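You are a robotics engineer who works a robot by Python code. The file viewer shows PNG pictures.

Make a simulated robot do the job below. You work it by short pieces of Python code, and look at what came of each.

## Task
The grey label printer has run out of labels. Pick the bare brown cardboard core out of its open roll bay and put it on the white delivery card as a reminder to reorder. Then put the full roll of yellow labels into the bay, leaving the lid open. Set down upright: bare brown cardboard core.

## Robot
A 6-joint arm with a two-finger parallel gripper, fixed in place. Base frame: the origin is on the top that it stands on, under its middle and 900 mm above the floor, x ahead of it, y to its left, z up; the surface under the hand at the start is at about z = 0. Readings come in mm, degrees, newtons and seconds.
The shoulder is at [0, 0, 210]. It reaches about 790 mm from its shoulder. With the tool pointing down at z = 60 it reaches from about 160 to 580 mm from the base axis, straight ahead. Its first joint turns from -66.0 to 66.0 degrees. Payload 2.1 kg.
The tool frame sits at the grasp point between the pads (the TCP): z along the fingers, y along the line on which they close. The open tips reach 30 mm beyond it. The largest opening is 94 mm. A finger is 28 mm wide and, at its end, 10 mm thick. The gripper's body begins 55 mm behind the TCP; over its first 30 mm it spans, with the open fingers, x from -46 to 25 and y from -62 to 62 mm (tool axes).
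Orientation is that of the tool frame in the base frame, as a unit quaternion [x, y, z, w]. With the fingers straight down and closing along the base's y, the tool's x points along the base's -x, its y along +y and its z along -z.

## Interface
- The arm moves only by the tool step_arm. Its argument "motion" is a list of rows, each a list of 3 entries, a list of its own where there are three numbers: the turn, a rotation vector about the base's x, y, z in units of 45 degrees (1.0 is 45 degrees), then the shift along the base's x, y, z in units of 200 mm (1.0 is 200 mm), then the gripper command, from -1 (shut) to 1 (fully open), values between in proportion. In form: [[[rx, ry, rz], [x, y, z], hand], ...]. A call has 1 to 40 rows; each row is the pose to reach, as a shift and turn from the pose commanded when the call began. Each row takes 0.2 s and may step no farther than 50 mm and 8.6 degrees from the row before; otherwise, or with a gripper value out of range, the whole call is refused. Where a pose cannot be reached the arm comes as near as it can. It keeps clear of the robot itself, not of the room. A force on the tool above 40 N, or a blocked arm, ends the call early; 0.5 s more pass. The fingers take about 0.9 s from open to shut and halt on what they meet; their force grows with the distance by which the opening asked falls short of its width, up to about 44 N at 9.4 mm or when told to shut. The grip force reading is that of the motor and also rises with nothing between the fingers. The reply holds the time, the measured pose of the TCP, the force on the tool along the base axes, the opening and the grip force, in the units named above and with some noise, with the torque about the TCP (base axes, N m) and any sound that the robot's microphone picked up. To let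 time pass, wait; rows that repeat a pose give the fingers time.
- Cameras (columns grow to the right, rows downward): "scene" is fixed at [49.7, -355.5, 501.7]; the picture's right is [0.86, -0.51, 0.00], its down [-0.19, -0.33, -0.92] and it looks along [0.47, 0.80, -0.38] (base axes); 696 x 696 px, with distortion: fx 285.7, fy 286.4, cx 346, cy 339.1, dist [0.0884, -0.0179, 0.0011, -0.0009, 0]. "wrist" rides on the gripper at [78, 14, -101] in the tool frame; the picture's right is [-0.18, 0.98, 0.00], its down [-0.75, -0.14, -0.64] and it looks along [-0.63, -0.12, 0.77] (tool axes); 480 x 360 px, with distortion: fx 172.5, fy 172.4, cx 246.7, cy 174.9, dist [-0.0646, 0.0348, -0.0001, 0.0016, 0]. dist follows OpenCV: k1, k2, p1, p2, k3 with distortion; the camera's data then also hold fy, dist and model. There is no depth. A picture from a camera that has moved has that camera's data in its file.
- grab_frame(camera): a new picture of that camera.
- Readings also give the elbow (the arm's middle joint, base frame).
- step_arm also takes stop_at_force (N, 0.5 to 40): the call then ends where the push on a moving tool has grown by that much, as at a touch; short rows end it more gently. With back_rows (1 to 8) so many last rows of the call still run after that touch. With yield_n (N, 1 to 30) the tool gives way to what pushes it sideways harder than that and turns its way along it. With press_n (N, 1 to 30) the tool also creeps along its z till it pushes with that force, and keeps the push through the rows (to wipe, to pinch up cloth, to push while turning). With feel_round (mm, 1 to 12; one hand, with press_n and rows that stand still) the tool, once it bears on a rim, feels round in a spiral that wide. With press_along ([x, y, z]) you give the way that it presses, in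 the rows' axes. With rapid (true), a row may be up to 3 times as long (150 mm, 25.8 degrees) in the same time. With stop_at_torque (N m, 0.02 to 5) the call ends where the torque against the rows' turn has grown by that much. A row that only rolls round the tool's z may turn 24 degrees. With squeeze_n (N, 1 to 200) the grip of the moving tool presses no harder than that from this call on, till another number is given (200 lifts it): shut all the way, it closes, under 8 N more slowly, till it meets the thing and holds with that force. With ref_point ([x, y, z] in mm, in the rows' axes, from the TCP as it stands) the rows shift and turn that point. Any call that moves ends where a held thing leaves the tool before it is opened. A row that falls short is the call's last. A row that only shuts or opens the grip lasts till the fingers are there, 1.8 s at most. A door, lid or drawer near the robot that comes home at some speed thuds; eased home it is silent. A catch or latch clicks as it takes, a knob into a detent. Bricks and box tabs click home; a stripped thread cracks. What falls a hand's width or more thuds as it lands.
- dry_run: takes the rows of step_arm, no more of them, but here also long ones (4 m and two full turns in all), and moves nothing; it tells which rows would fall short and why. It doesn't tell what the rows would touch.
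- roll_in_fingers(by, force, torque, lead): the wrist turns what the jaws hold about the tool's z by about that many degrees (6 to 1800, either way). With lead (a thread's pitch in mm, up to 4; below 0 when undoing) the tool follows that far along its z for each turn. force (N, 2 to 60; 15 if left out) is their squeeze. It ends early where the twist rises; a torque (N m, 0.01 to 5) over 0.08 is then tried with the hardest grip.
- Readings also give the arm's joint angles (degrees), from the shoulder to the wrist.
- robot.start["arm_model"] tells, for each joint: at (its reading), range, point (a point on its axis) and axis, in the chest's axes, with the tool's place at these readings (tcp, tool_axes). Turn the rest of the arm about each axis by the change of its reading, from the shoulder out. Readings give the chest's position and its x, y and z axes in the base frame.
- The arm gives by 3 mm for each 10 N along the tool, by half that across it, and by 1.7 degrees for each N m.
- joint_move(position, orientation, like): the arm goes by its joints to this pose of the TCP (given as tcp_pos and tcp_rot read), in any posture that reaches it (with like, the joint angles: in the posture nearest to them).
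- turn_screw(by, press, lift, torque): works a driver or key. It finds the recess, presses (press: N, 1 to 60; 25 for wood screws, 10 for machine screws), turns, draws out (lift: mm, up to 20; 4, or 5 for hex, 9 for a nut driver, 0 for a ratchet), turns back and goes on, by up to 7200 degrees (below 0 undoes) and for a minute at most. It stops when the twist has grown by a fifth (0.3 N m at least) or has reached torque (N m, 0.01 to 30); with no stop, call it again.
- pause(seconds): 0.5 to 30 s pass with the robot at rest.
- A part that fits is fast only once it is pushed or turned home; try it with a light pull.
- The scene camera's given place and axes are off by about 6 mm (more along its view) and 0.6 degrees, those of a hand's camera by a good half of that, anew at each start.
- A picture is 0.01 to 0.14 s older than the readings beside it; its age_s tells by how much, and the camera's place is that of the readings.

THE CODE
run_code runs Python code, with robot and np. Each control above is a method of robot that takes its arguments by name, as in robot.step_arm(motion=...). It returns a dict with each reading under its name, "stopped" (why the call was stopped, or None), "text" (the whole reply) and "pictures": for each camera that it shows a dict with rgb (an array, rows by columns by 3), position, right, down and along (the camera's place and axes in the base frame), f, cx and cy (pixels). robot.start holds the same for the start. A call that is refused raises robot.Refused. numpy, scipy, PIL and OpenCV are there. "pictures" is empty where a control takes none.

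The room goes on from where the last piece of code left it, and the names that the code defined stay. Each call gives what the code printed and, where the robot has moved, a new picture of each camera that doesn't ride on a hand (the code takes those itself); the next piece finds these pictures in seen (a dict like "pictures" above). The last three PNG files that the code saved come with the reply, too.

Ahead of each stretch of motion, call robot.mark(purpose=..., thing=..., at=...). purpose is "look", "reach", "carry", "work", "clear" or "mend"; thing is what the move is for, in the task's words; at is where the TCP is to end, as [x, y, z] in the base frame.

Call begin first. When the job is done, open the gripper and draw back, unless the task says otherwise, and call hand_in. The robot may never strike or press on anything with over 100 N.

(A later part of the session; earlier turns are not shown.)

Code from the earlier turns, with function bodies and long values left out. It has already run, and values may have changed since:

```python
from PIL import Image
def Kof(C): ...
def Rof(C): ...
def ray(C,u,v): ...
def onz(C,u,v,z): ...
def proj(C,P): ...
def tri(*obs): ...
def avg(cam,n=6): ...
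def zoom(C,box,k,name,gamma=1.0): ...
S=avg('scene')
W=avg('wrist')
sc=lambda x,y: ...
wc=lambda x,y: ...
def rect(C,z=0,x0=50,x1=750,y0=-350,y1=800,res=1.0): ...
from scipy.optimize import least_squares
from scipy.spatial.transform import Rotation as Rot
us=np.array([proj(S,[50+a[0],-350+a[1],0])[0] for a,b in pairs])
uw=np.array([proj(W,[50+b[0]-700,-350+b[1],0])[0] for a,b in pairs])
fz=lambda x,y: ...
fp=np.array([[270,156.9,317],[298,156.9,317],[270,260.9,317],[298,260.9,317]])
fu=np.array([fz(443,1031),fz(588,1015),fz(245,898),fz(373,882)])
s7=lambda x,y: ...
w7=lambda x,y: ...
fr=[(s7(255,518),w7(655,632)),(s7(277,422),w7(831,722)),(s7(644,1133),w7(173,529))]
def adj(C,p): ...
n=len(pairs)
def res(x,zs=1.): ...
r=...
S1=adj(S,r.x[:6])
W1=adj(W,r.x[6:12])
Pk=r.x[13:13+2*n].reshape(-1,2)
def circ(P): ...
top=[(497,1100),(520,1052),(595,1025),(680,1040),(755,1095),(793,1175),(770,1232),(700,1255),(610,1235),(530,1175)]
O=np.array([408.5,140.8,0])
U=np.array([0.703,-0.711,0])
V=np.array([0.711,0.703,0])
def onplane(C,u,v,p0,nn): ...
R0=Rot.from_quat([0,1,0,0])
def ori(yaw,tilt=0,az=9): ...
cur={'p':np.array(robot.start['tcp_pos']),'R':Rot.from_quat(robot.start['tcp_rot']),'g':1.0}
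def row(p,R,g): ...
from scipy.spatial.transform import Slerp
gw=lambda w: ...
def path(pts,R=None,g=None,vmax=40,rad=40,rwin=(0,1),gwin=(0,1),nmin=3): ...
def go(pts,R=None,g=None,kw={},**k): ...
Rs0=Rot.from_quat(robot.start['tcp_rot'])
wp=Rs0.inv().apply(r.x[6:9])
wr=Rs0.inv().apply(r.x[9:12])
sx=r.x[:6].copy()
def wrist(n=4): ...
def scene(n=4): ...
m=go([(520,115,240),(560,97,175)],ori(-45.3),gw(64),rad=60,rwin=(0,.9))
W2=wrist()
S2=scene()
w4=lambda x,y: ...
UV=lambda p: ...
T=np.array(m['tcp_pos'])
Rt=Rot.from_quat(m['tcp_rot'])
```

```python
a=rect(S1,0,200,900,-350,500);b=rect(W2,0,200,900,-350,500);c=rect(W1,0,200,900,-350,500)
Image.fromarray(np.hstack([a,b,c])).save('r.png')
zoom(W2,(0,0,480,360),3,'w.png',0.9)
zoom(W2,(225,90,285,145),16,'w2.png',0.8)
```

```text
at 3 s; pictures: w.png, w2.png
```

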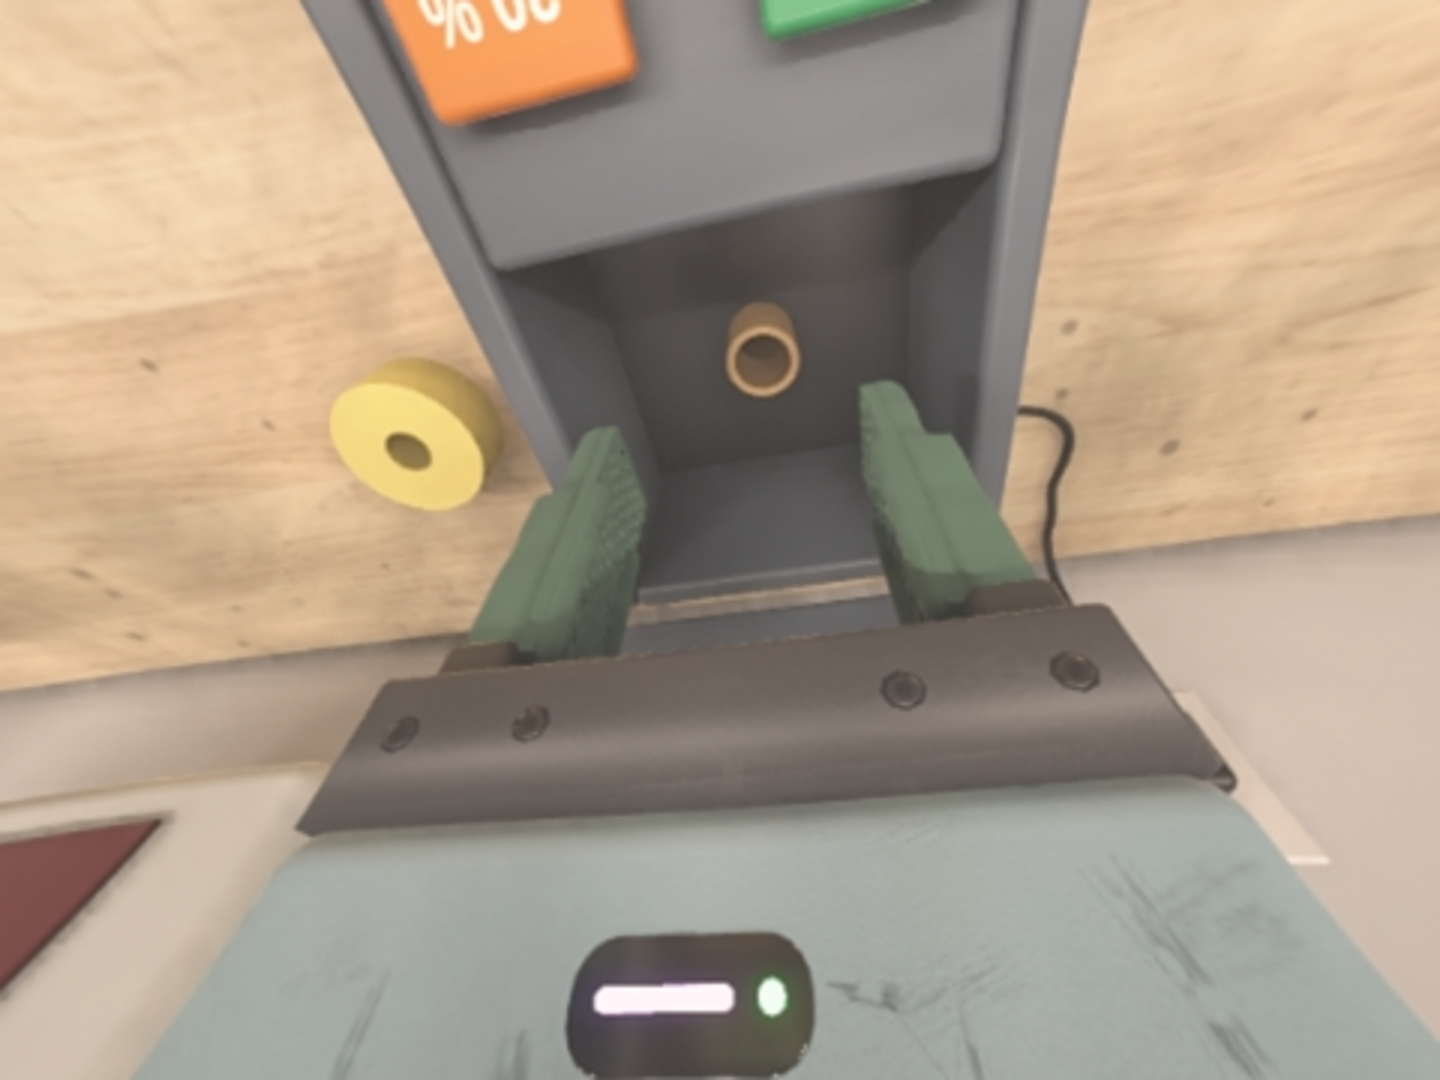

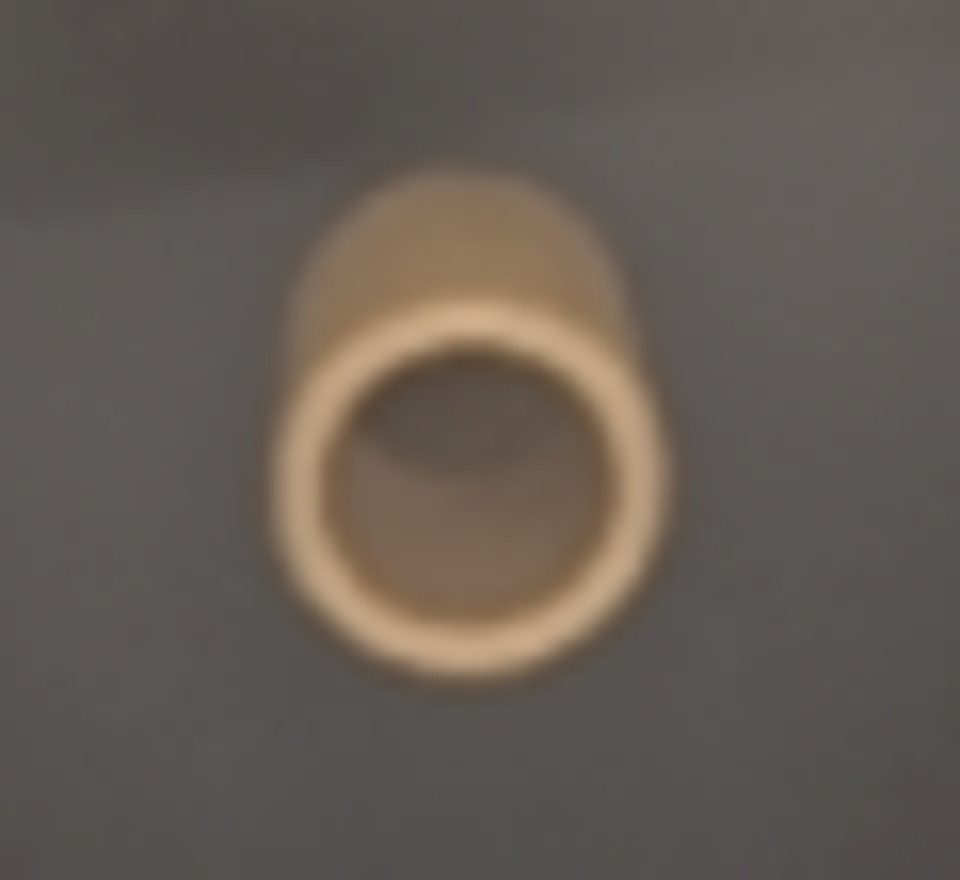

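```python
W2raw=avg('wrist',2)
for p in [(149,364),(268,426),(82,573),(136,636),(241,587),(1069,327),(1062,394),(1170,447),(1310,414)]:
    q=onz(W2,*wc(*p),0);print(p,q.round(1),((proj(W1,q)[0]+.5)*3).round(),proj(S1,q)[0].round(1))
s4=lambda x,y:(330+(x+.5)/4-.5,230+(y+.5)/4-.5)
# tracks: (ontable, {view:uv})
tr=[[True,{'S':us[i],'W':uw[i]},np.r_[Pk[i],0]] for i in range(n)]
tr[1][1]['W2']=wc(268,426) if np.linalg.norm(proj(W2,tr[1][2])[0]-wc(268,426))<5 else None
for i in range(4): print(i,((proj(W2,tr[i][2])[0]+.5)*3).round())
```

```text
(149, 364) [ 305.3 -117.     0. ] [379. 343.] [407.4 543.8]
(268, 426) [ 360.6 -125.1    0. ] [407. 401.] [434.6 530.9]
(82, 573) [ 257.4 -347.5    0. ] [ 98. 334.] [541.7 802.6]
(136, 636) [ 282.6 -423.1    0. ] [ 49. 375.] [642.7 889.1]
(241, 587) [ 351.9 -302.8    0. ] [242. 425.] [546.1 668.7]
(1069, 327) [709.5 183.2   0. ] [779. 606.] [438.2 391. ]
(1062, 394) [740.1 158.    0. ] [763. 623.] [451.2 392. ]
(1170, 447) [827.1 175.5   0. ] [785. 661.] [465.  382.3]
(1310, 414) [871.6 232.6   0. ] [827. 674.] [459.7 372. ]
0 [375. 564.]
1 [260. 423.]
2 [139. 362.]
3 [-185.  195.]
at 3 s; pictures: none, as the robot has not moved
```

```python
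w16=lambda x,y:(225+(x+.5)/16-.5,90+(y+.5)/16-.5)
tr[1][1]['W2']=wc(268,426);tr[2][1]['W2']=wc(149,364)
tr=tr[:n]+[[True,{'W':wc(91,330),'W2':wc(82,573)},[257,-347,0]],[True,{'W':wc(42,371),'W2':wc(136,636)},[282,-423,0]],
[False,{'S':fr[0][0],'W':fr[0][1]},[465,146,121]],[False,{'S':fr[1][0],'W':fr[1][1]},[519,200,121]],
[False,{'S':fr[2][0],'W':fr[2][1],'W2':wc(408,451)},[444,-63,32]],
[False,{'W':w7(603,725),'W2':w16(470,487)},[575,91,50]],
[False,{'W':w7(518,661),'S':s7(388,607),'W2':wc(499,270)},[478,89,110]],
[False,{'W':w7(818,806),'S':s7(402,427),'W2':wc(997,165)},[575,187,110]],
[False,{'W':w7(368,856),'S':s7(803,668),'W2':w4(535,708)},[571,-7,110]],
[False,{'W':wc(291,611),'S':(509,447),'W2':wc(163,820)},[440,-176,184]],
[False,{'W':w7(655,812)},[665,92,20]]][:-1]
Rs2=Rot.from_quat(m['tcp_rot'])
fp2=np.r_[fp,T+Rs2.apply([[14,-42,30],[-14,-42,30]])];fu2=np.r_[fu,[s4(369,612),s4(419,617)]]
def cams(x): return {'S':adj(S,x[:6]),'W':adj(W,np.r_[Rs0.apply(x[6:9]),Rs0.apply(x[9:12])]),'W2':adj(W2raw,np.r_[Rs2.apply(x[6:9]),Rs2.apply(x[9:12])]+x[12:18])}
def res2(x):
    C=cams(x);P=x[18:].reshape(-1,3);o=[x[:3]/5,x[3:6]/.45,x[6:9]/2.5,x[9:12]/.3,x[12:15]/.5,x[15:18]/.1,(proj(C['S'],fp2)-fu2).ravel()/.7]
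    for k in C:
        idx=[i for i,t in enumerate(tr) if t[1].get(k) is not None]
        o.append((proj(C[k],P[idx])-np.array([tr[i][1][k] for i in idx])).ravel()/.45)
    o.append(np.array([P[i,2]/.3 for i,t in enumerate(tr) if t[0]]))
    return np.concatenate(o)
r2=least_squares(res2,np.r_[sx,wp,wr,np.zeros(6),np.array([t[2] for t in tr],float).ravel()],loss='soft_l1')
print(r2.x[:18].round(2),r2.cost);print(r2.x[18:].reshape(-1,3)[12:].round(1))
C=cams(r2.x);S1,W1,W2=C['S'],C['W'],C['W2'];sx=r2.x[:6];wp=r2.x[6:9];wr=r2.x[9:12]
for z in (45,50,55):print(z,circ([onz(W2,*w16(*p),z) for p in [(273,490),(470,298),(668,480),(470,677)]]))
for z in (10,15,20,25):print(z,circ([onz(W2,*w16(*p),z) for p in [(287,330),(340,215),(455,165),(580,218),(630,320)]]),UV(onz(W2,*w4(560,552),z)),UV(onz(W2,*w4(497,347),z)),UV(onz(W2,*w4(891,280),z)),UV(onz(W1,*w7(655,812),z)))
for q in r2.x[18:].reshape(-1,3)[-6:]:print(UV(q))
for z in (30,33,36):print(z,circ([onz(W2,*w4(*p),z) for p in [(120,480),(140,442),(185,431),(250,449),(305,497),(326,550),(305,590),(262,601),(195,582),(140,535)]]),circ([onz(S1,*s7(*p),z) for p in top]))
for p in [(503,489),(825,434),(468,492),(875,429)]: print(Rt.inv().apply(onz(W2,*w4(*p),145)-T).round(1))
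```

```text
[ 1.09 -1.65  2.55  0.69  0.03 -0.17  0.22 -2.94  1.9   0.05  0.03 -0.29
 -0.27  0.09 -0.09  0.03  0.03 -0.04] 16.77181611758042
[[ 3.419e+02  3.080e+02  0.000e+00]
 [ 4.296e+02  2.896e+02  0.000e+00]
 [ 4.614e+02  4.260e+02  0.000e+00]
 [ 3.737e+02  4.454e+02 -0.000e+00]
 [ 4.129e+02  1.393e+02  1.000e-01]
 [ 6.010e+02  7.438e+02 -0.000e+00]
 [ 2.570e+02 -3.502e+02  0.000e+00]
 [ 2.822e+02 -4.256e+02  0.000e+00]
 [ 4.652e+02  1.449e+02  1.235e+02]
 [ 5.188e+02  1.990e+02  1.238e+02]
 [ 4.457e+02 -6.480e+01  3.390e+01]
 [ 5.724e+02  9.040e+01  5.180e+01]
 [ 4.773e+02  8.900e+01  1.133e+02]
 [ 5.753e+02  1.863e+02  1.125e+02]
 [ 5.734e+02 -7.600e+00  1.130e+02]
 [ 4.426e+02 -1.768e+02  1.858e+02]]
45 (array([574.6,  87.6]), np.float64(33.6))
50 (array([573.3,  89.2]), np.float64(32.9))
55 (array([572. ,  90.8]), np.float64(32.2))
10 (array([574. ,  88.3]), np.float64(32.6)) (227.3, 7.0) (133.3, 9.1) (135.6, 154.2) (228.6, 155.1)
15 (array([572.8,  89.6]), np.float64(32.0)) (224.1, 8.6) (131.9, 10.6) (134.2, 152.9) (223.6, 152.3)
20 (array([571.7,  91. ]), np.float64(31.3)) (220.9, 10.1) (130.5, 12.1) (132.8, 151.7) (218.7, 149.6)
25 (array([570.6,  92.3]), np.float64(30.7)) (217.8, 11.7) (129.2, 13.6) (131.4, 150.4) (213.7, 146.8)
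(172.4, -118.1)
(151.0, 81.1)
(85.1, 12.5)
(84.9, 150.6)
(221.4, 13.0)
(249.8, -199.0)
30 (array([445.3, -69.1]), np.float64(81.9)) (array([449.4, -61.9]), np.float64(81.1))
33 (array([446.2, -66.3]), np.float64(80.9)) (array([446.8, -63.8]), np.float64(80.6))
36 (array([447.1, -63.4]), np.float64(79.9)) (array([444.3, -65.7]), np.float64(80.1))
[ 12.9 -35.6  30.1]
[13.2 30.8 30. ]
[ 13.6 -43.1  30.1]
[12.6 40.5 30. ]
at 3 s; pictures: none, as the robot has not moved
```

```python
robot.mark(purpose="reach",thing="bare brown cardboard core",at=[573.5,91,58])
m=go([(573.5,91,120),(573.5,91,58)],vmax=25,rad=25)
if m:
    W3=wrist();S3=scene()
    zoom(W3,(80,20,400,260),4,'w.png',0.8);zoom(S3,(330,230,560,510),4,'s.png')
```

```text
8 time: 5.6
tcp_pos: [574.7, 93.6, 78.7]
tcp_rot: [0.385, 0.923, 0.021, 0.004]
ft_force: [1.2, -0.8, 6.2]
wrist_torque: [0.25, -0.16, -0.07]
grip_width: 64.1
gripper_force: 0.4
joint angles: [-8.6, 66.6, 0.0, 97.8, 1.8, 88.4, 53.9]
elbow: [227.5, 33.5, 307.4]
joints allow a turn about the tool's z of: [110.0, -220.0]
chest position: [-0.7, 1.0, 210.6]
chest axes: [[1.0, 0.0, 0.0001], [0.0, 1.0, 0.0], [-0.0001, 0.0, 1.0]]
stops so far: 1, the hardest at 45 N
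stopped in row 8: the force on the tool passed its limit at 45 N (the readings are from after the stop); the commanded pose is now the measured one
at 6 s; hardest force stop 45 N; pictures: scene, w.png, s.png
```

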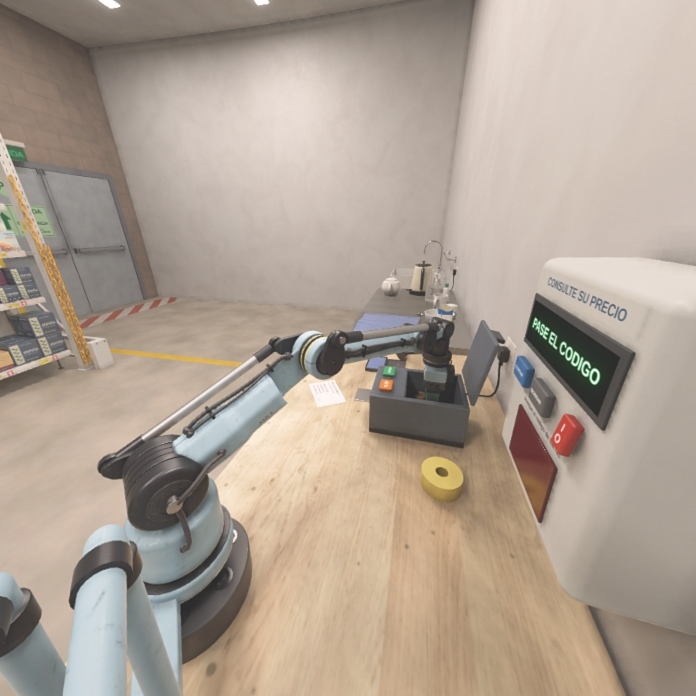

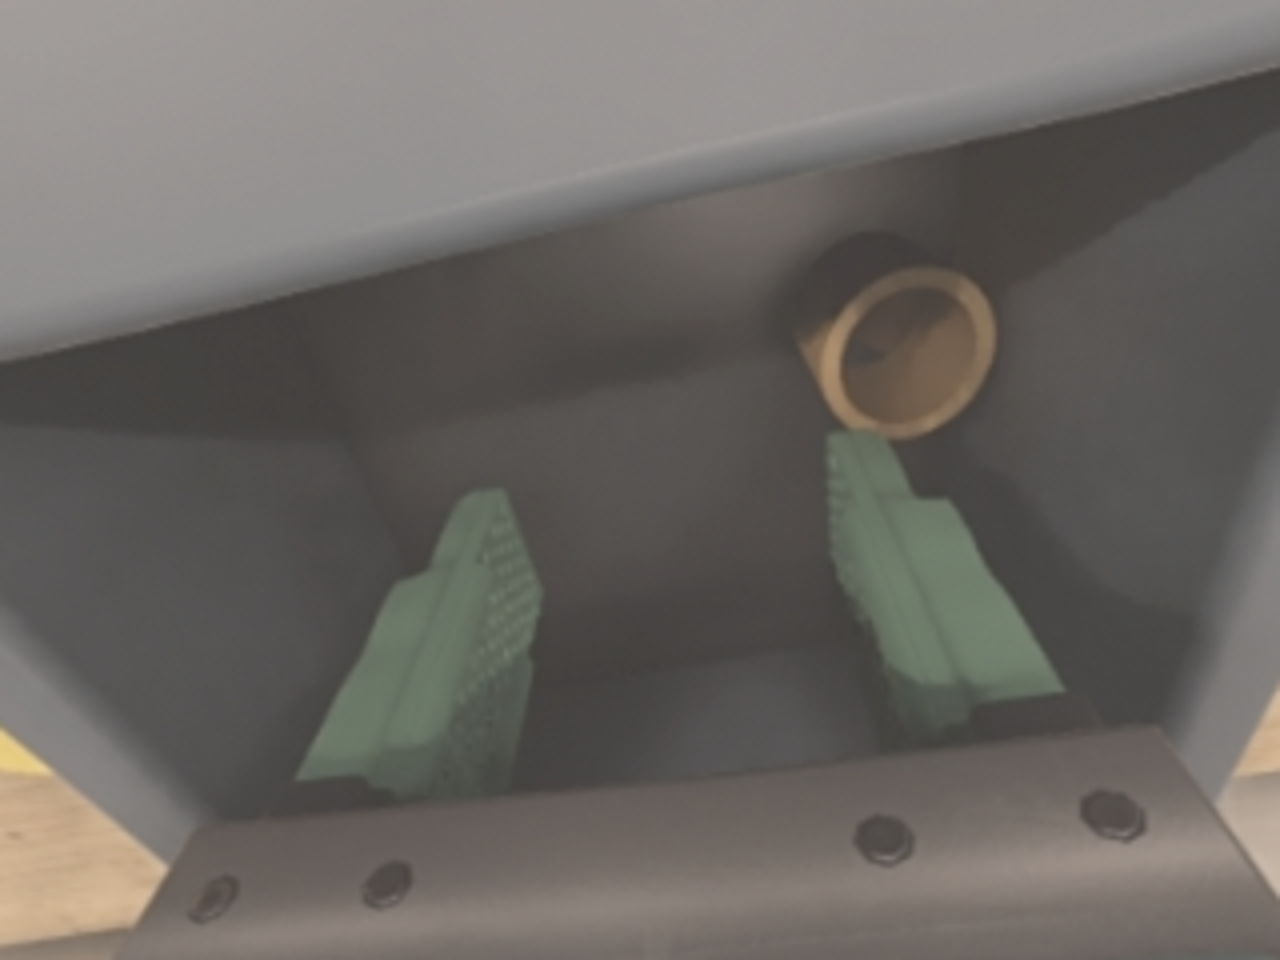

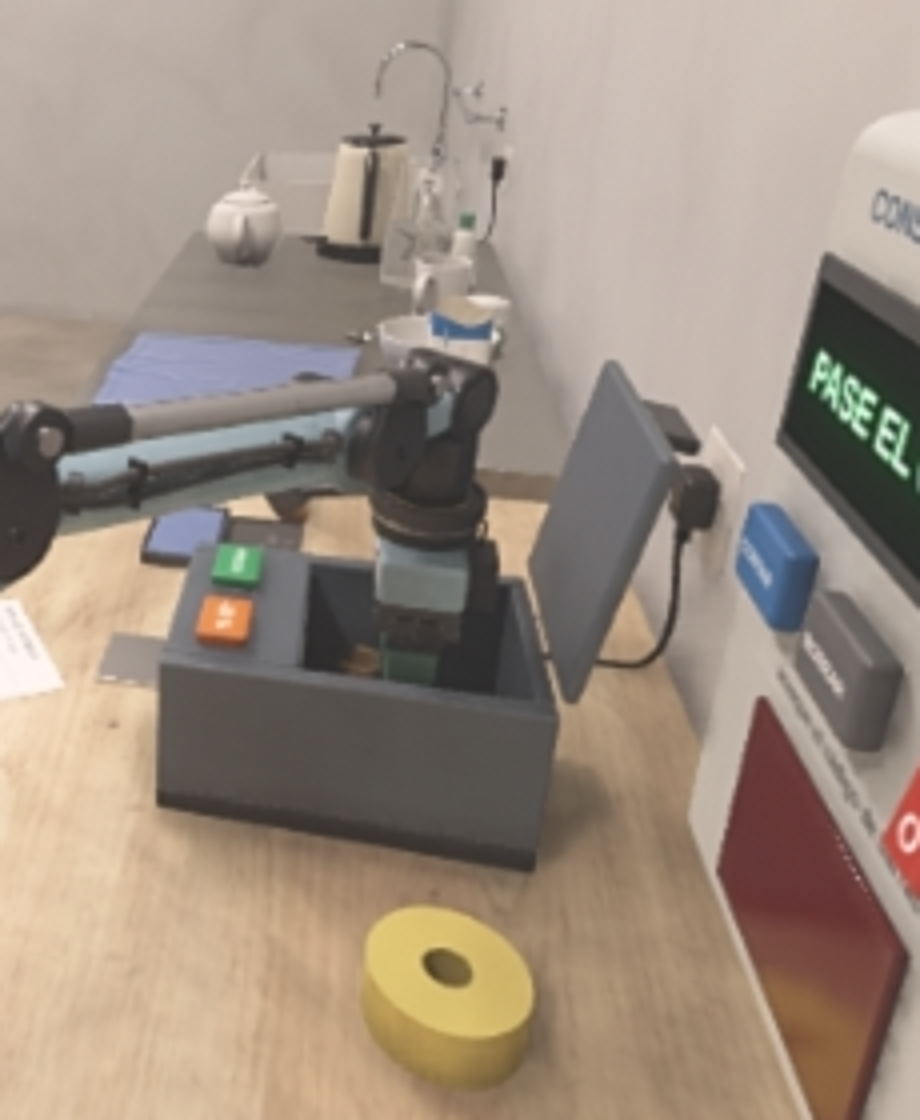

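```python
W3=wrist()
zoom(W3,(265,65,345,140),12,'w2.png',0.6);zoom(W3,(0,0,480,360),3,'w.png',0.6)
for z in (46,49,52):
    c,d=circ([onz(W3,*w4(*p),z) for p in [(820,372),(850,300),(922,265),(980,290),(997,335),(970,402),(900,440)]]);print(z,c,d,UV(np.r_[c,0]))
for z in (13,16,19):
    c,d=circ([onz(W3,*w4(*p),z) for p in [(797,325),(812,268),(870,232),(905,238)]]);print(z,c,d,UV(np.r_[c,0]))
for nme,p,z in [('front',(0,360),110),('front',(1279,68),110),('far',(1170,725),110),('far',(1275,490),110),('near',(0,600),110),('near',(220,820),110),('fl back',(560,685),16),('fl back',(840,647),16),('fl near',(400,550),16),('fl near',(345,440),16),('fl far',(960,440),16),('fl front',(600,385),16)]:
    q=onz(W3,*w4(*p),z);print(nme,q.round(1),UV(q))
print(UV(cur['p']),[ (UV(cur['p']+cur['R'].apply(v)),(cur['p']+cur['R'].apply(v))[2]) for v in ([14,32,30],[14,42,30])])
```

```text
46 [594.9 143.9] 34.0 (128.8, 134.7)
49 [593.4 144.1] 33.3 (127.6, 133.8)
52 [591.8 144.2] 32.5 (126.4, 132.7)
13 [594.5 144.9] 31.9 (127.8, 135.1)
16 [593.3 145.1] 31.3 (126.9, 134.4)
19 [592.1 145.2] 30.8 (125.9, 133.6)
front [487.9  98.4 110. ] (86.0, 26.6)
front [570.4 180.5 110. ] (85.6, 143.0)
far [639.6 131.4 110. ] (169.2, 157.7)
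far [610.7 161.6 110. ] (127.3, 158.4)
near [489.4  64.5 110. ] (111.1, 3.9)
near [522.2  30.6 110. ] (158.2, 3.4)
fl back [592.6   3.9  16. ] (226.7, 34.6)
fl back [659.5  66.   16. ] (229.7, 125.8)
fl near [529.7  26.1  16. ] (166.8, 5.5)
fl near [506.2  49.9  16. ] (133.3, 5.6)
fl far [636.8 135.5  16. ] (164.3, 158.6)
fl front [552.6  96.5  16. ] (132.8, 71.3)
(150.4, 85.0) [((136.1, 118.2), np.float64(50.18858647366459)), ((136.1, 128.2), np.float64(50.606790950729106))]
at 6 s; pictures: w2.png, w.png
```

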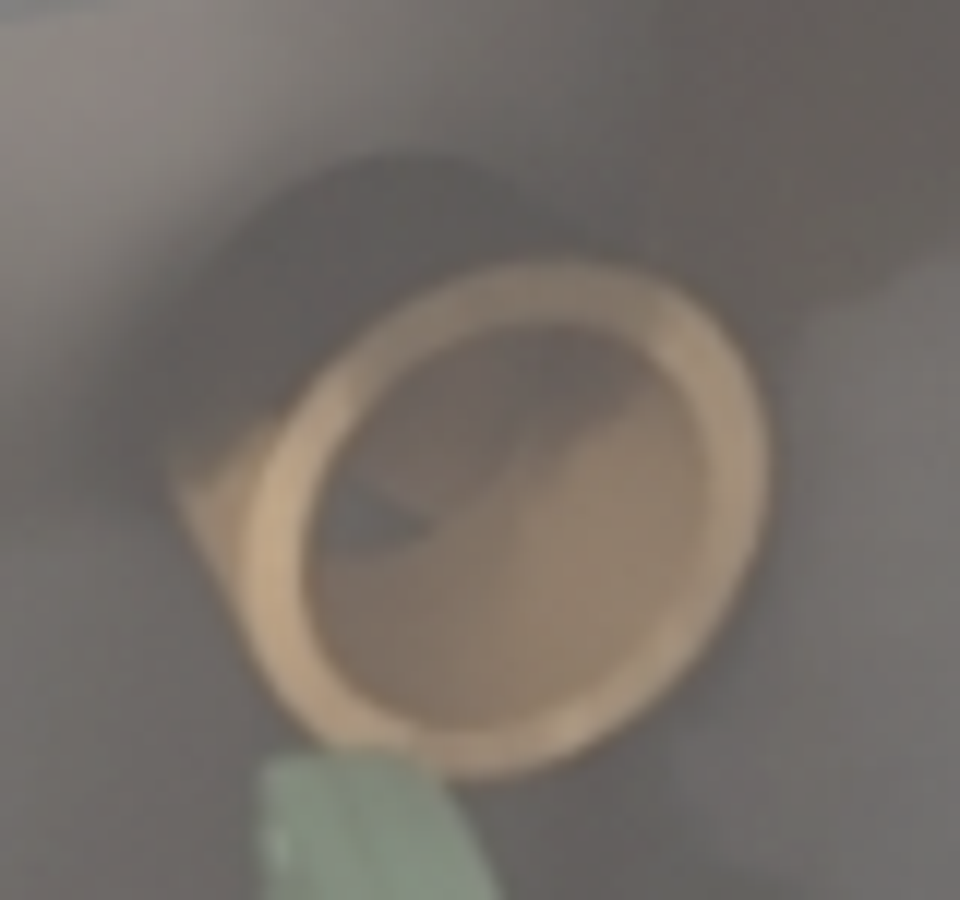

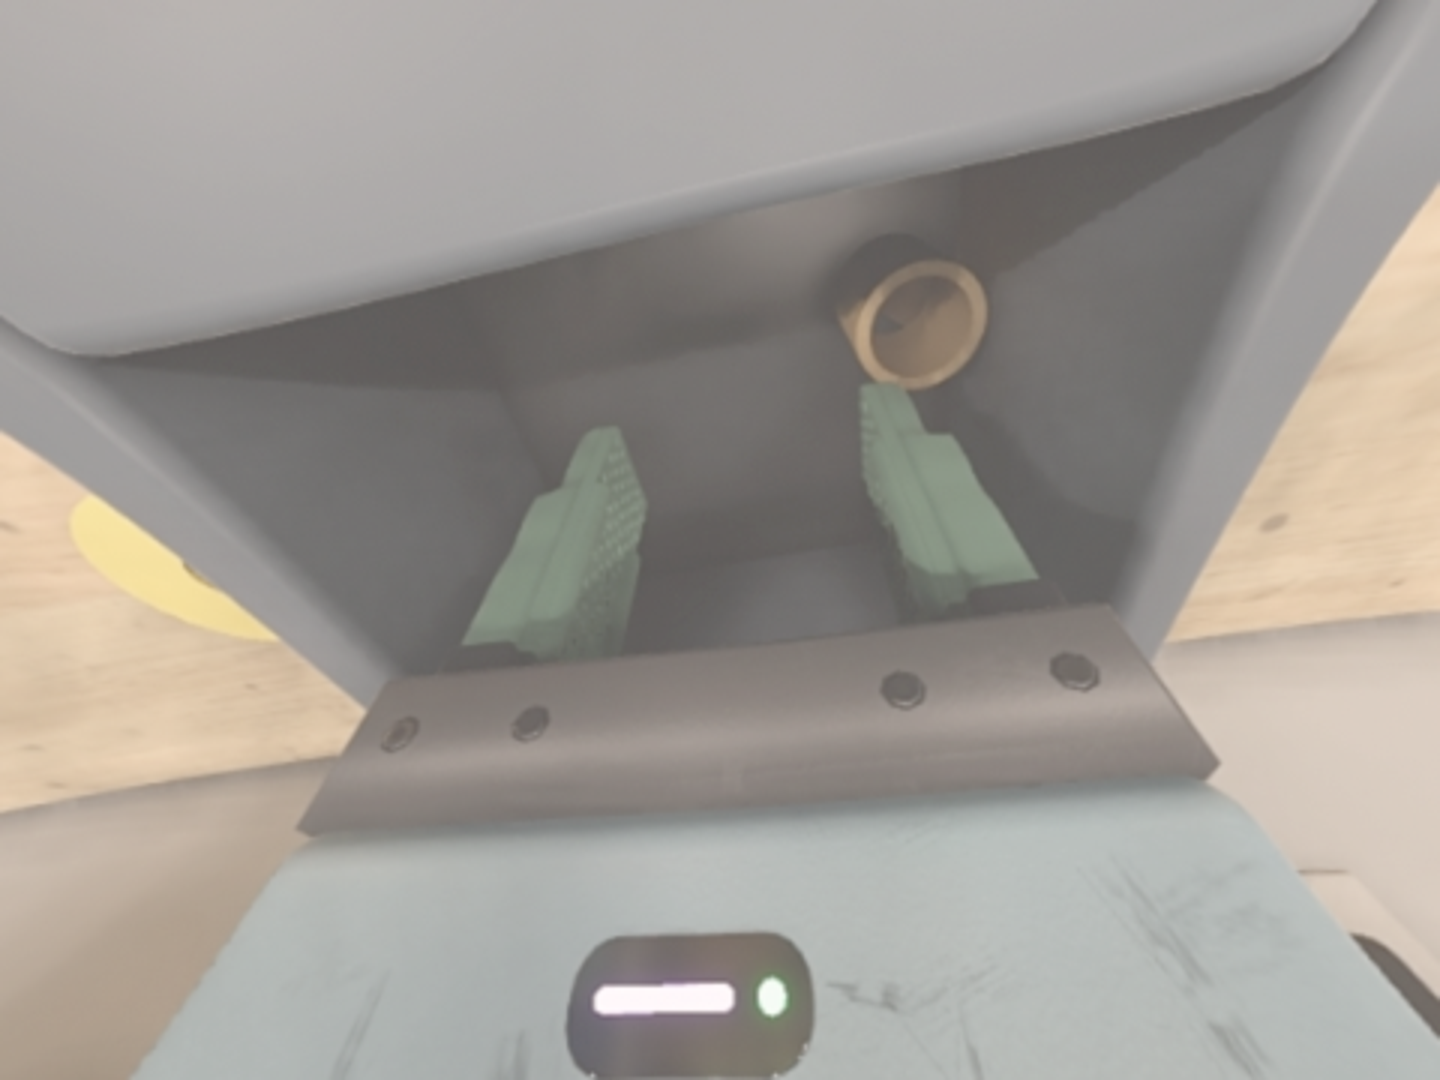

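```python
B=lambda u,v,z:O+U*u+V*v+np.array([0,0,z])
for t in (0,4,6,8,10,12):
    for z in (63,95,165):
        print(t,z,robot.dry_run(motion=[row(B(128,131-22*np.sin(np.radians(t)),z),ori(44.7,t,44.7),0)])['text'][:110])
print(ori(44.7,10,44.7).as_matrix().round(2))
for p in [(383,682),(1105,604),(298,828),(1218,762)]: print(Rt.inv().apply(onplane(W2,*wc(*p),T+Rt.apply([25,0,0]),Rt.apply([1,0,0]))-T).round(1))
for p in [(450,650),(1057,582),(440,673),(1068,605)]: print(Rt.inv().apply(onplane(W2,*wc(*p),T+Rt.apply([14,0,0]),Rt.apply([1,0,0]))-T).round(1))
print(UV(onz(W2,*wc(775,38),124)),UV(onz(W2,*wc(630,75),124)))
```

```text
0 63 would fall short: row 1 (row 1: joint 2 at its end (1 is at the shoulder); short by 16.0 mm and 24.0 degrees; 
0 95 would fall short: row 1 (row 1: the arm is stretched; short by 22.0 mm and 36.0 degrees; no clear posture reac
0 165 would fall short: row 1 (row 1: the arm is stretched; short by 58.0 mm and 51.0 degrees; no clear posture reac
4 63 every row is in reach
4 95 every row is in reach
4 165 would fall short: row 1 (row 1: the arm is stretched; short by 40.0 mm and 36.0 degrees; no clear posture reac
6 63 every row is in reach
6 95 every row is in reach
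6 165 would fall short: row 1 (row 1: the arm is stretched; short by 27.0 mm and 24.0 degrees; no clear posture reac
8 63 every row is in reach
8 95 every row is in reach
8 165 would fall short: row 1 (row 1: the arm is stretched; short by 7.0 mm and 5.0 degrees; no clear posture reache
10 63 every row is in reach
10 95 every row is in reach
10 165 every row is in reach
12 63 every row is in reach
12 95 every row is in reach
12 165 every row is in reach
[[-0.7  -0.7   0.12]
 [-0.69  0.71  0.12]
 [-0.17  0.   -0.98]]
[ 25.  -48.4 -57.9]
[ 25.   44.2 -58.2]
[ 25.  -47.8 -76.2]
[ 25.   44.1 -76.5]
[ 14.  -51.2 -44.2]
[ 14.   47.  -44.8]
[ 14.  -50.8 -48.8]
[ 14.   46.6 -49.2]
(51.8, 96.8) (51.8, 64.6)
at 6 s; pictures: scene
```

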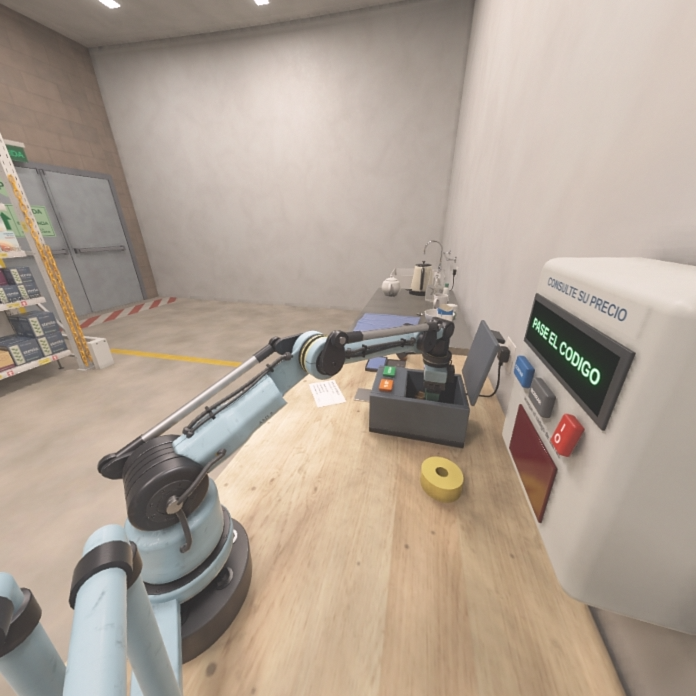

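```python
from scipy.interpolate import PchipInterpolator
import itertools
def boxpts(x,y,z):
    return np.array(list(itertools.product(np.linspace(*x,5),np.linspace(*y,5),np.linspace(*z,9))))
def handpts(w):
    h=w/2;P=[]
    for s_ in(1,-1): P+=[boxpts((-14,14),(s_*h,s_*(h+10)),(30,-3)),boxpts((-14,14),(s_*h,s_*(h+15)),(-3,-44)),boxpts((-16,16),(s_*h,s_*(h+17)),(-44,-70))]
    P+=[boxpts((-25,25),(-48,48),(-57,-115)),boxpts((-46,-25),(-30,30),(-65,-110)),boxpts((60,100),(-8,36),(-85,-125))]
    return np.vstack(P)
obst={'front':((0,86),(0,164),(0,113)),'near':((0,232),(-2,13),(0,113)),'far':((0,232),(151,166),(0,113)),'back':((221,233),(0,164),(0,113)),'lid':((226,260),(0,164),(113,272)),'btn':((18,53),(15,150),(110,125)),'floor':((0,232),(0,164),(0,16)),'unit':((243,400),(-400,-150),(100,520))}
def clear(p,R,w,extra=None):
    P=handpts(w)
    if extra is not None:P=np.vstack([P,extra])
    Q=np.array(p)+R.apply(P)-O;Q=np.c_[Q@U,Q@V,Q[:,2]];o={}
    for k,b in obst.items():
        b=np.array(b);o[k]=np.linalg.norm(np.maximum(0,np.maximum(b[:,0]-Q,Q-b[:,1])),axis=1).min()
    k=min(o,key=o.get);return k,round(float(o[k]),1)
def check(rows,extra=None,w=None):
    return [clear(cur['p']+np.array(r_[1])*200,Rot.from_rotvec(np.radians(np.array(r_[0])*45))*cur['R'],w or (r_[2]+1)*47,extra) for r_ in rows]
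ks=[0,2,8,12,15,17];kv=np.array([[150.4,85,78.7,-45.3,2,64],[149,85,96,-43,2,62],[141,92,100,2,5,46],[135,104,98,32,8,44],[130,120,94,44.7,10,44],[129,125,92,44.7,10,44]])
f=PchipInterpolator(ks,kv)
rows=[row(B(*f(i)[:3]),ori(f(i)[3],f(i)[4],44.7),gw(f(i)[5])) for i in range(1,18)]
cl=check(rows);print(cl);d=robot.dry_run(motion=rows)['text'];print(d)
if 'every row' in d and min(c[1] for c in cl)>4:
    robot.mark(purpose="mend",thing="bare brown cardboard core",at=[float(a) for a in B(129,125,92)])
    m=robot.step_arm(motion=rows);print(m['text'])
    cur.update(p=B(129,125,92),R=ori(44.7,10,44.7),g=gw(44))
    if m['stopped']: cur['p']=np.array(m['tcp_pos']);cur['R']=Rot.from_quat(m['tcp_rot'])
    W4=wrist();S4=scene()
    zoom(W4,(80,20,400,260),4,'w.png',0.7);zoom(S4,(330,230,560,510),4,'s.png')
```

```text
[('far', 19.4), ('far', 19.6), ('far', 19.7), ('far', 19.7), ('far', 20.0), ('far', 20.9), ('front', 21.1), ('front', 17.5), ('front', 14.6), ('front', 12.4), ('front', 10.9), ('front', 9.8), ('front', 8.7), ('front', 7.8), ('front', 7.0), ('front', 6.3), ('front', 6.0)]
every row is in reach
Traceback (most recent call last):
  File "code15", line 27, in <module>
    m=robot.step_arm(motion=rows);print(m['text'])
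Refused: row 6 steps farther than a row can; nothing moved
at 6 s; pictures: scene
```

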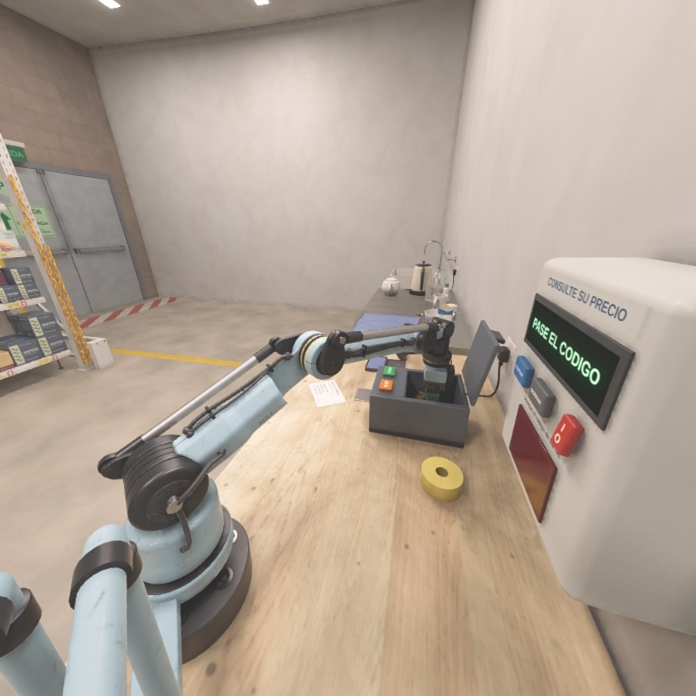

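```python
rows=[row(B(*f(i)[:3]),ori(f(i)[3],f(i)[4],44.7),gw(f(i)[5])) for i in np.linspace(0,17,21)[1:]]
d=robot.dry_run(motion=rows)['text'];print(d)
if 'every row' in d:
    robot.mark(purpose="mend",thing="bare brown cardboard core",at=[float(a) for a in B(129,125,92)])
    m=robot.step_arm(motion=rows);print(m['text'])
    cur.update(p=B(129,125,92),R=ori(44.7,10,44.7),g=gw(44))
    if m['stopped']: cur['p']=np.array(m['tcp_pos']);cur['R']=Rot.from_quat(m['tcp_rot'])
    W4=wrist();S4=scene();print(UV(np.array(m['tcp_pos'])),np.degrees((Rot.from_quat(m['tcp_rot'])*cur['R'].inv()).as_rotvec()))
    zoom(W4,(80,20,400,260),4,'w.png',0.7);zoom(S4,(330,230,560,510),4,'s.png')
```

```text
every row is in reach
time: 10.0
tcp_pos: [586.9, 136.2, 93.7]
tcp_rot: [-0.378, 0.922, 0.029, 0.082]
ft_force: [0.0, 0.2, 0.1]
wrist_torque: [-0.03, -0.01, -0.01]
grip_width: 45.8
gripper_force: 0.1
joint angles: [-11.4, 64.6, 0.0, 97.1, 5.1, 81.4, -33.5]
elbow: [221.1, 46.1, 316.4]
joints allow a turn about the tool's z of: [200.0, -130.0]
chest position: [-0.7, 1.0, 210.6]
chest axes: [[1.0, 0.0, 0.0], [0.0, 1.0, 0.0], [0.0, 0.0, 1.0]]
stops so far: 1, the hardest at 45 N
(128.7, 123.6) [-0.37171716 -0.31761971 -0.15753405]
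at 10 s; pictures: scene, w.png, s.png
```

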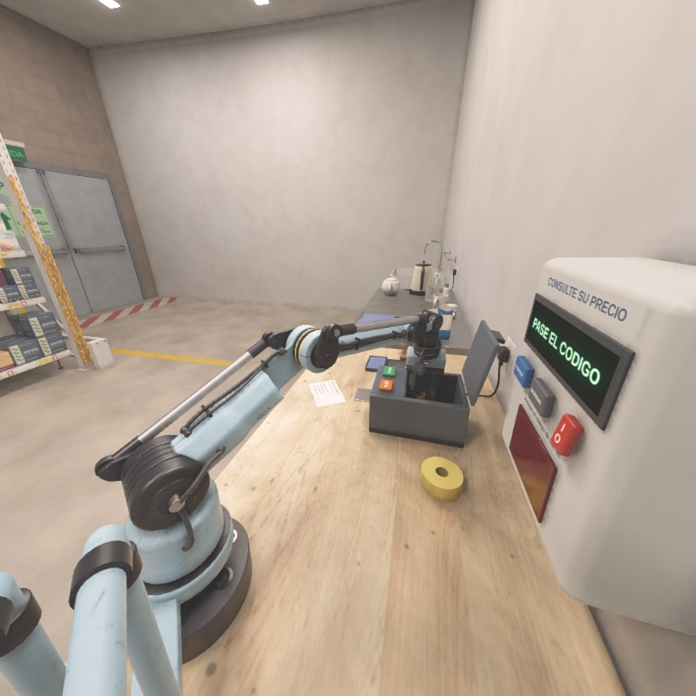

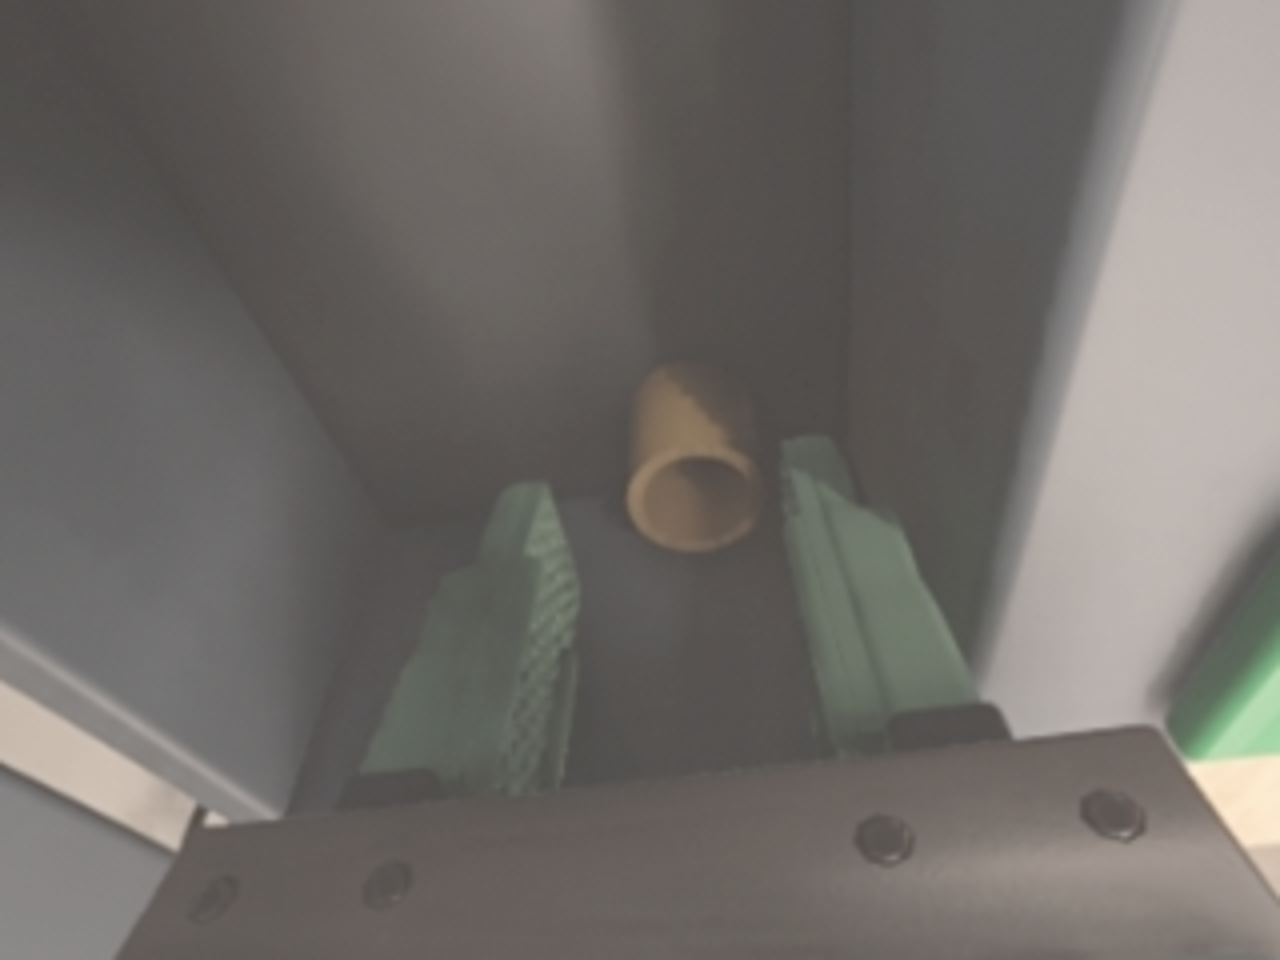

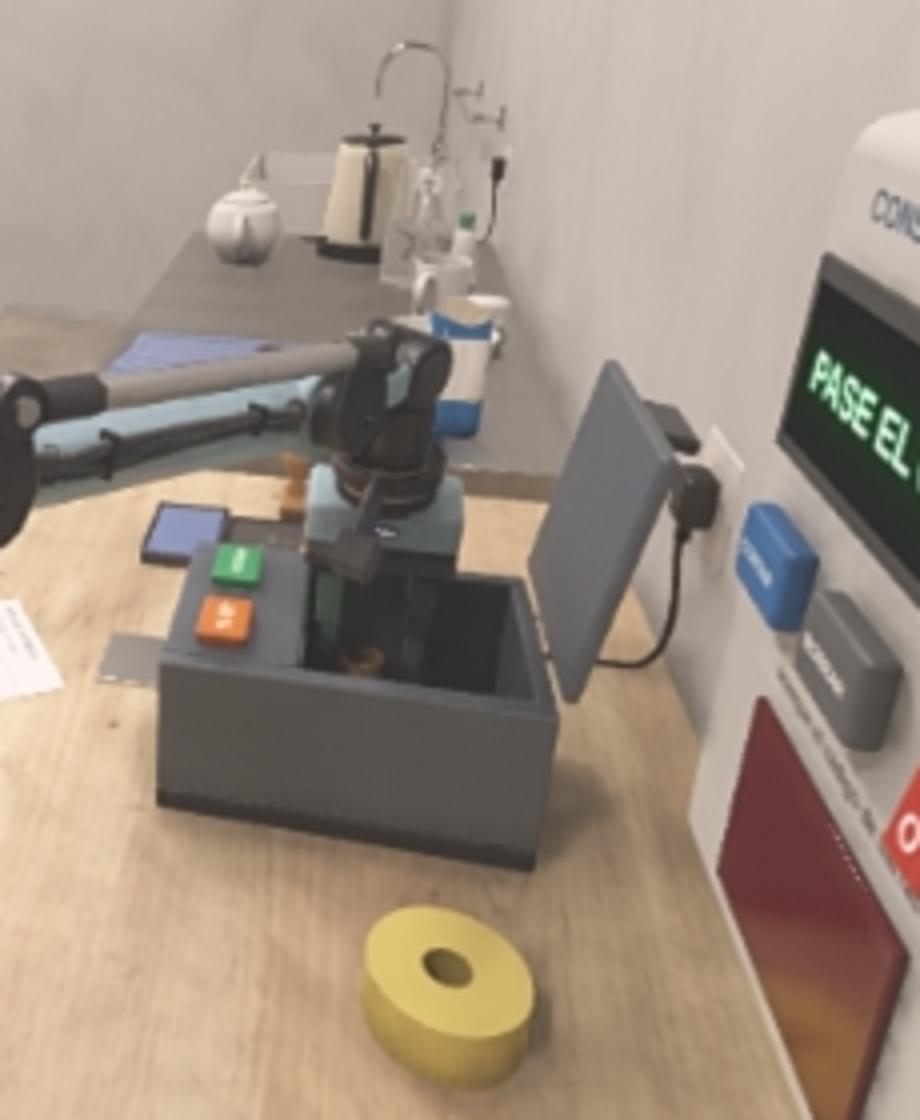

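```python
T4=np.array(m['tcp_pos']);R4=Rot.from_quat(m['tcp_rot'])
for z in (47,50,53):
    c,d=circ([onz(W4,*w4(*p),z) for p in [(627,497),(645,460),(695,444),(745,458),(761,495),(740,536),(693,551),(646,536)]]);print(z,c,d,UV(np.r_[c,0]))
for z in (13,16,19):
    c,d=circ([onz(W4,*w4(*p),z) for p in [(633,410),(648,376),(690,361),(735,374),(754,405)]]);print(z,c,d,UV(np.r_[c,0]))
for p in [(548,482),(780,441)]:
    q=onplane(W4,*w4(*p),T4+R4.apply([0,0,30]),R4.apply([0,0,1]));print(UV(q),q[2],R4.inv().apply(q-T4))
for nme,p,z in [('front fl',(848,300),16),('front top',(1050,320),110),('far fl',(590,498),16),('corner',(387,522),16)]: print(nme,UV(onz(W4,*w4(*p),z)))
print(clear(B(128.5,127.5,63),cur['R'],46))
```

```text
47 [599.  146.6] 33.3 (129.8, 139.5)
50 [597.1 145. ] 32.5 (129.6, 137.0)
53 [595.1 143.4] 31.7 (129.3, 134.5)
13 [597.2 146.7] 33.3 (128.5, 138.3)
16 [595.6 145.4] 32.7 (128.3, 136.3)
19 [594.1 144.1] 32.1 (128.1, 134.3)
(157.7, 115.7) 62.11566479771422 [ 13.19293714 -28.7740652   30.        ]
(109.5, 115.3) 61.611030190840424 [13.73933515 19.40637115 30.        ]
front fl (87.3, 111.7)
front top (85.6, 70.0)
far fl (162.7, 158.2)
corner (226.6, 154.7)
('front', 1.8)
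at 10 s; pictures: none, as the robot has not moved
```

```python
tgt=B(127,128.5,63)
robot.mark(purpose="reach",thing="bare brown cardboard core",at=[float(a) for a in tgt])
m=go([tgt],vmax=12,kw=dict(stop_at_force=6))
W5=wrist(2);zoom(W5,(80,20,400,260),4,'w.png',0.7);print(UV(np.array(m['tcp_pos'])))
```

```text
4 time: 12.1
tcp_pos: [588.2, 138.7, 65.7]
tcp_rot: [-0.378, 0.922, 0.03, 0.082]
ft_force: [0.2, 0.0, 0.5]
wrist_torque: [0.05, 0.0, 0.0]
grip_width: 45.8
gripper_force: 0.1
joint angles: [-11.6, 67.0, 0.0, 101.3, 5.1, 81.4, -33.3]
elbow: [224.9, 47.9, 306.6]
joints allow a turn about the tool's z of: [200.0, -130.0]
chest position: [-0.7, 1.0, 210.6]
chest axes: [[1.0, 0.0, 0.0], [0.0, 1.0, 0.0], [0.0, 0.0, 1.0]]
stops so far: 1, the hardest at 45 N
stopped in row 4: the force on the tool changed by as much as was asked; the commanded pose now lies on the row's line, as far along as the tool got
(127.8, 126.3)
at 12 s; pictures: scene, w.png
```

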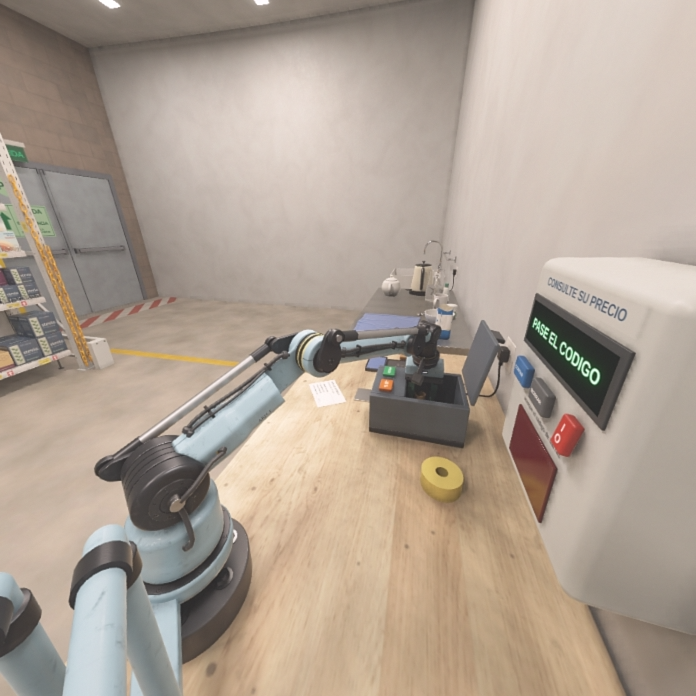

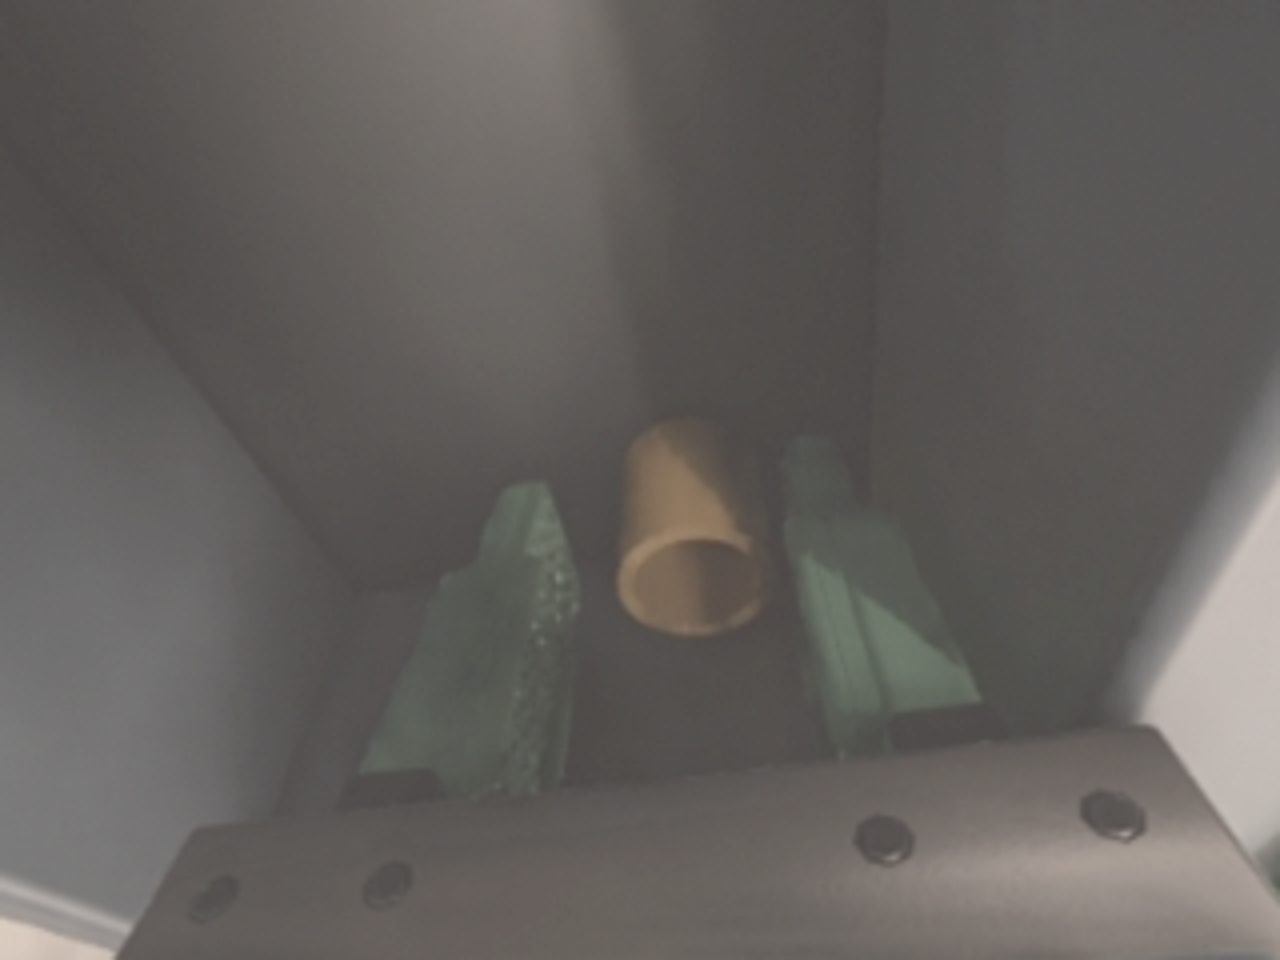

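```python
robot.mark(purpose="reach",thing="bare brown cardboard core",at=[float(a) for a in cur['p']])
m=robot.step_arm(motion=[[[0,0,0],[0,0,0],-1]],squeeze_n=15);print(m['text']);cur['g']=-1
Tg=np.array(m['tcp_pos']);Rg=Rot.from_quat(m['tcp_rot'])
W6=wrist(3);zoom(W6,(80,20,400,260),4,'w.png',0.7)
```

```text
time: 14.4
tcp_pos: [588.1, 138.8, 65.8]
tcp_rot: [-0.378, 0.922, 0.03, 0.082]
ft_force: [-0.6, -0.8, 0.1]
mean force: [-0.16, 0.07, 0.13]
wrist_torque: [-0.03, 0.04, 0.03]
grip_width: 27.2
gripper_force: 12.3
joint angles: [-11.6, 67.0, 0.0, 101.3, 5.1, 81.4, -33.3]
elbow: [224.9, 47.9, 306.6]
joints allow a turn about the tool's z of: [200.0, -130.0]
chest position: [-0.7, 1.0, 210.6]
chest axes: [[1.0, 0.0, 0.0], [0.0, 1.0, 0.0], [0.0, 0.0, 1.0]]
stops so far: 1, the hardest at 45 N
at 14 s; pictures: scene, w.png
```

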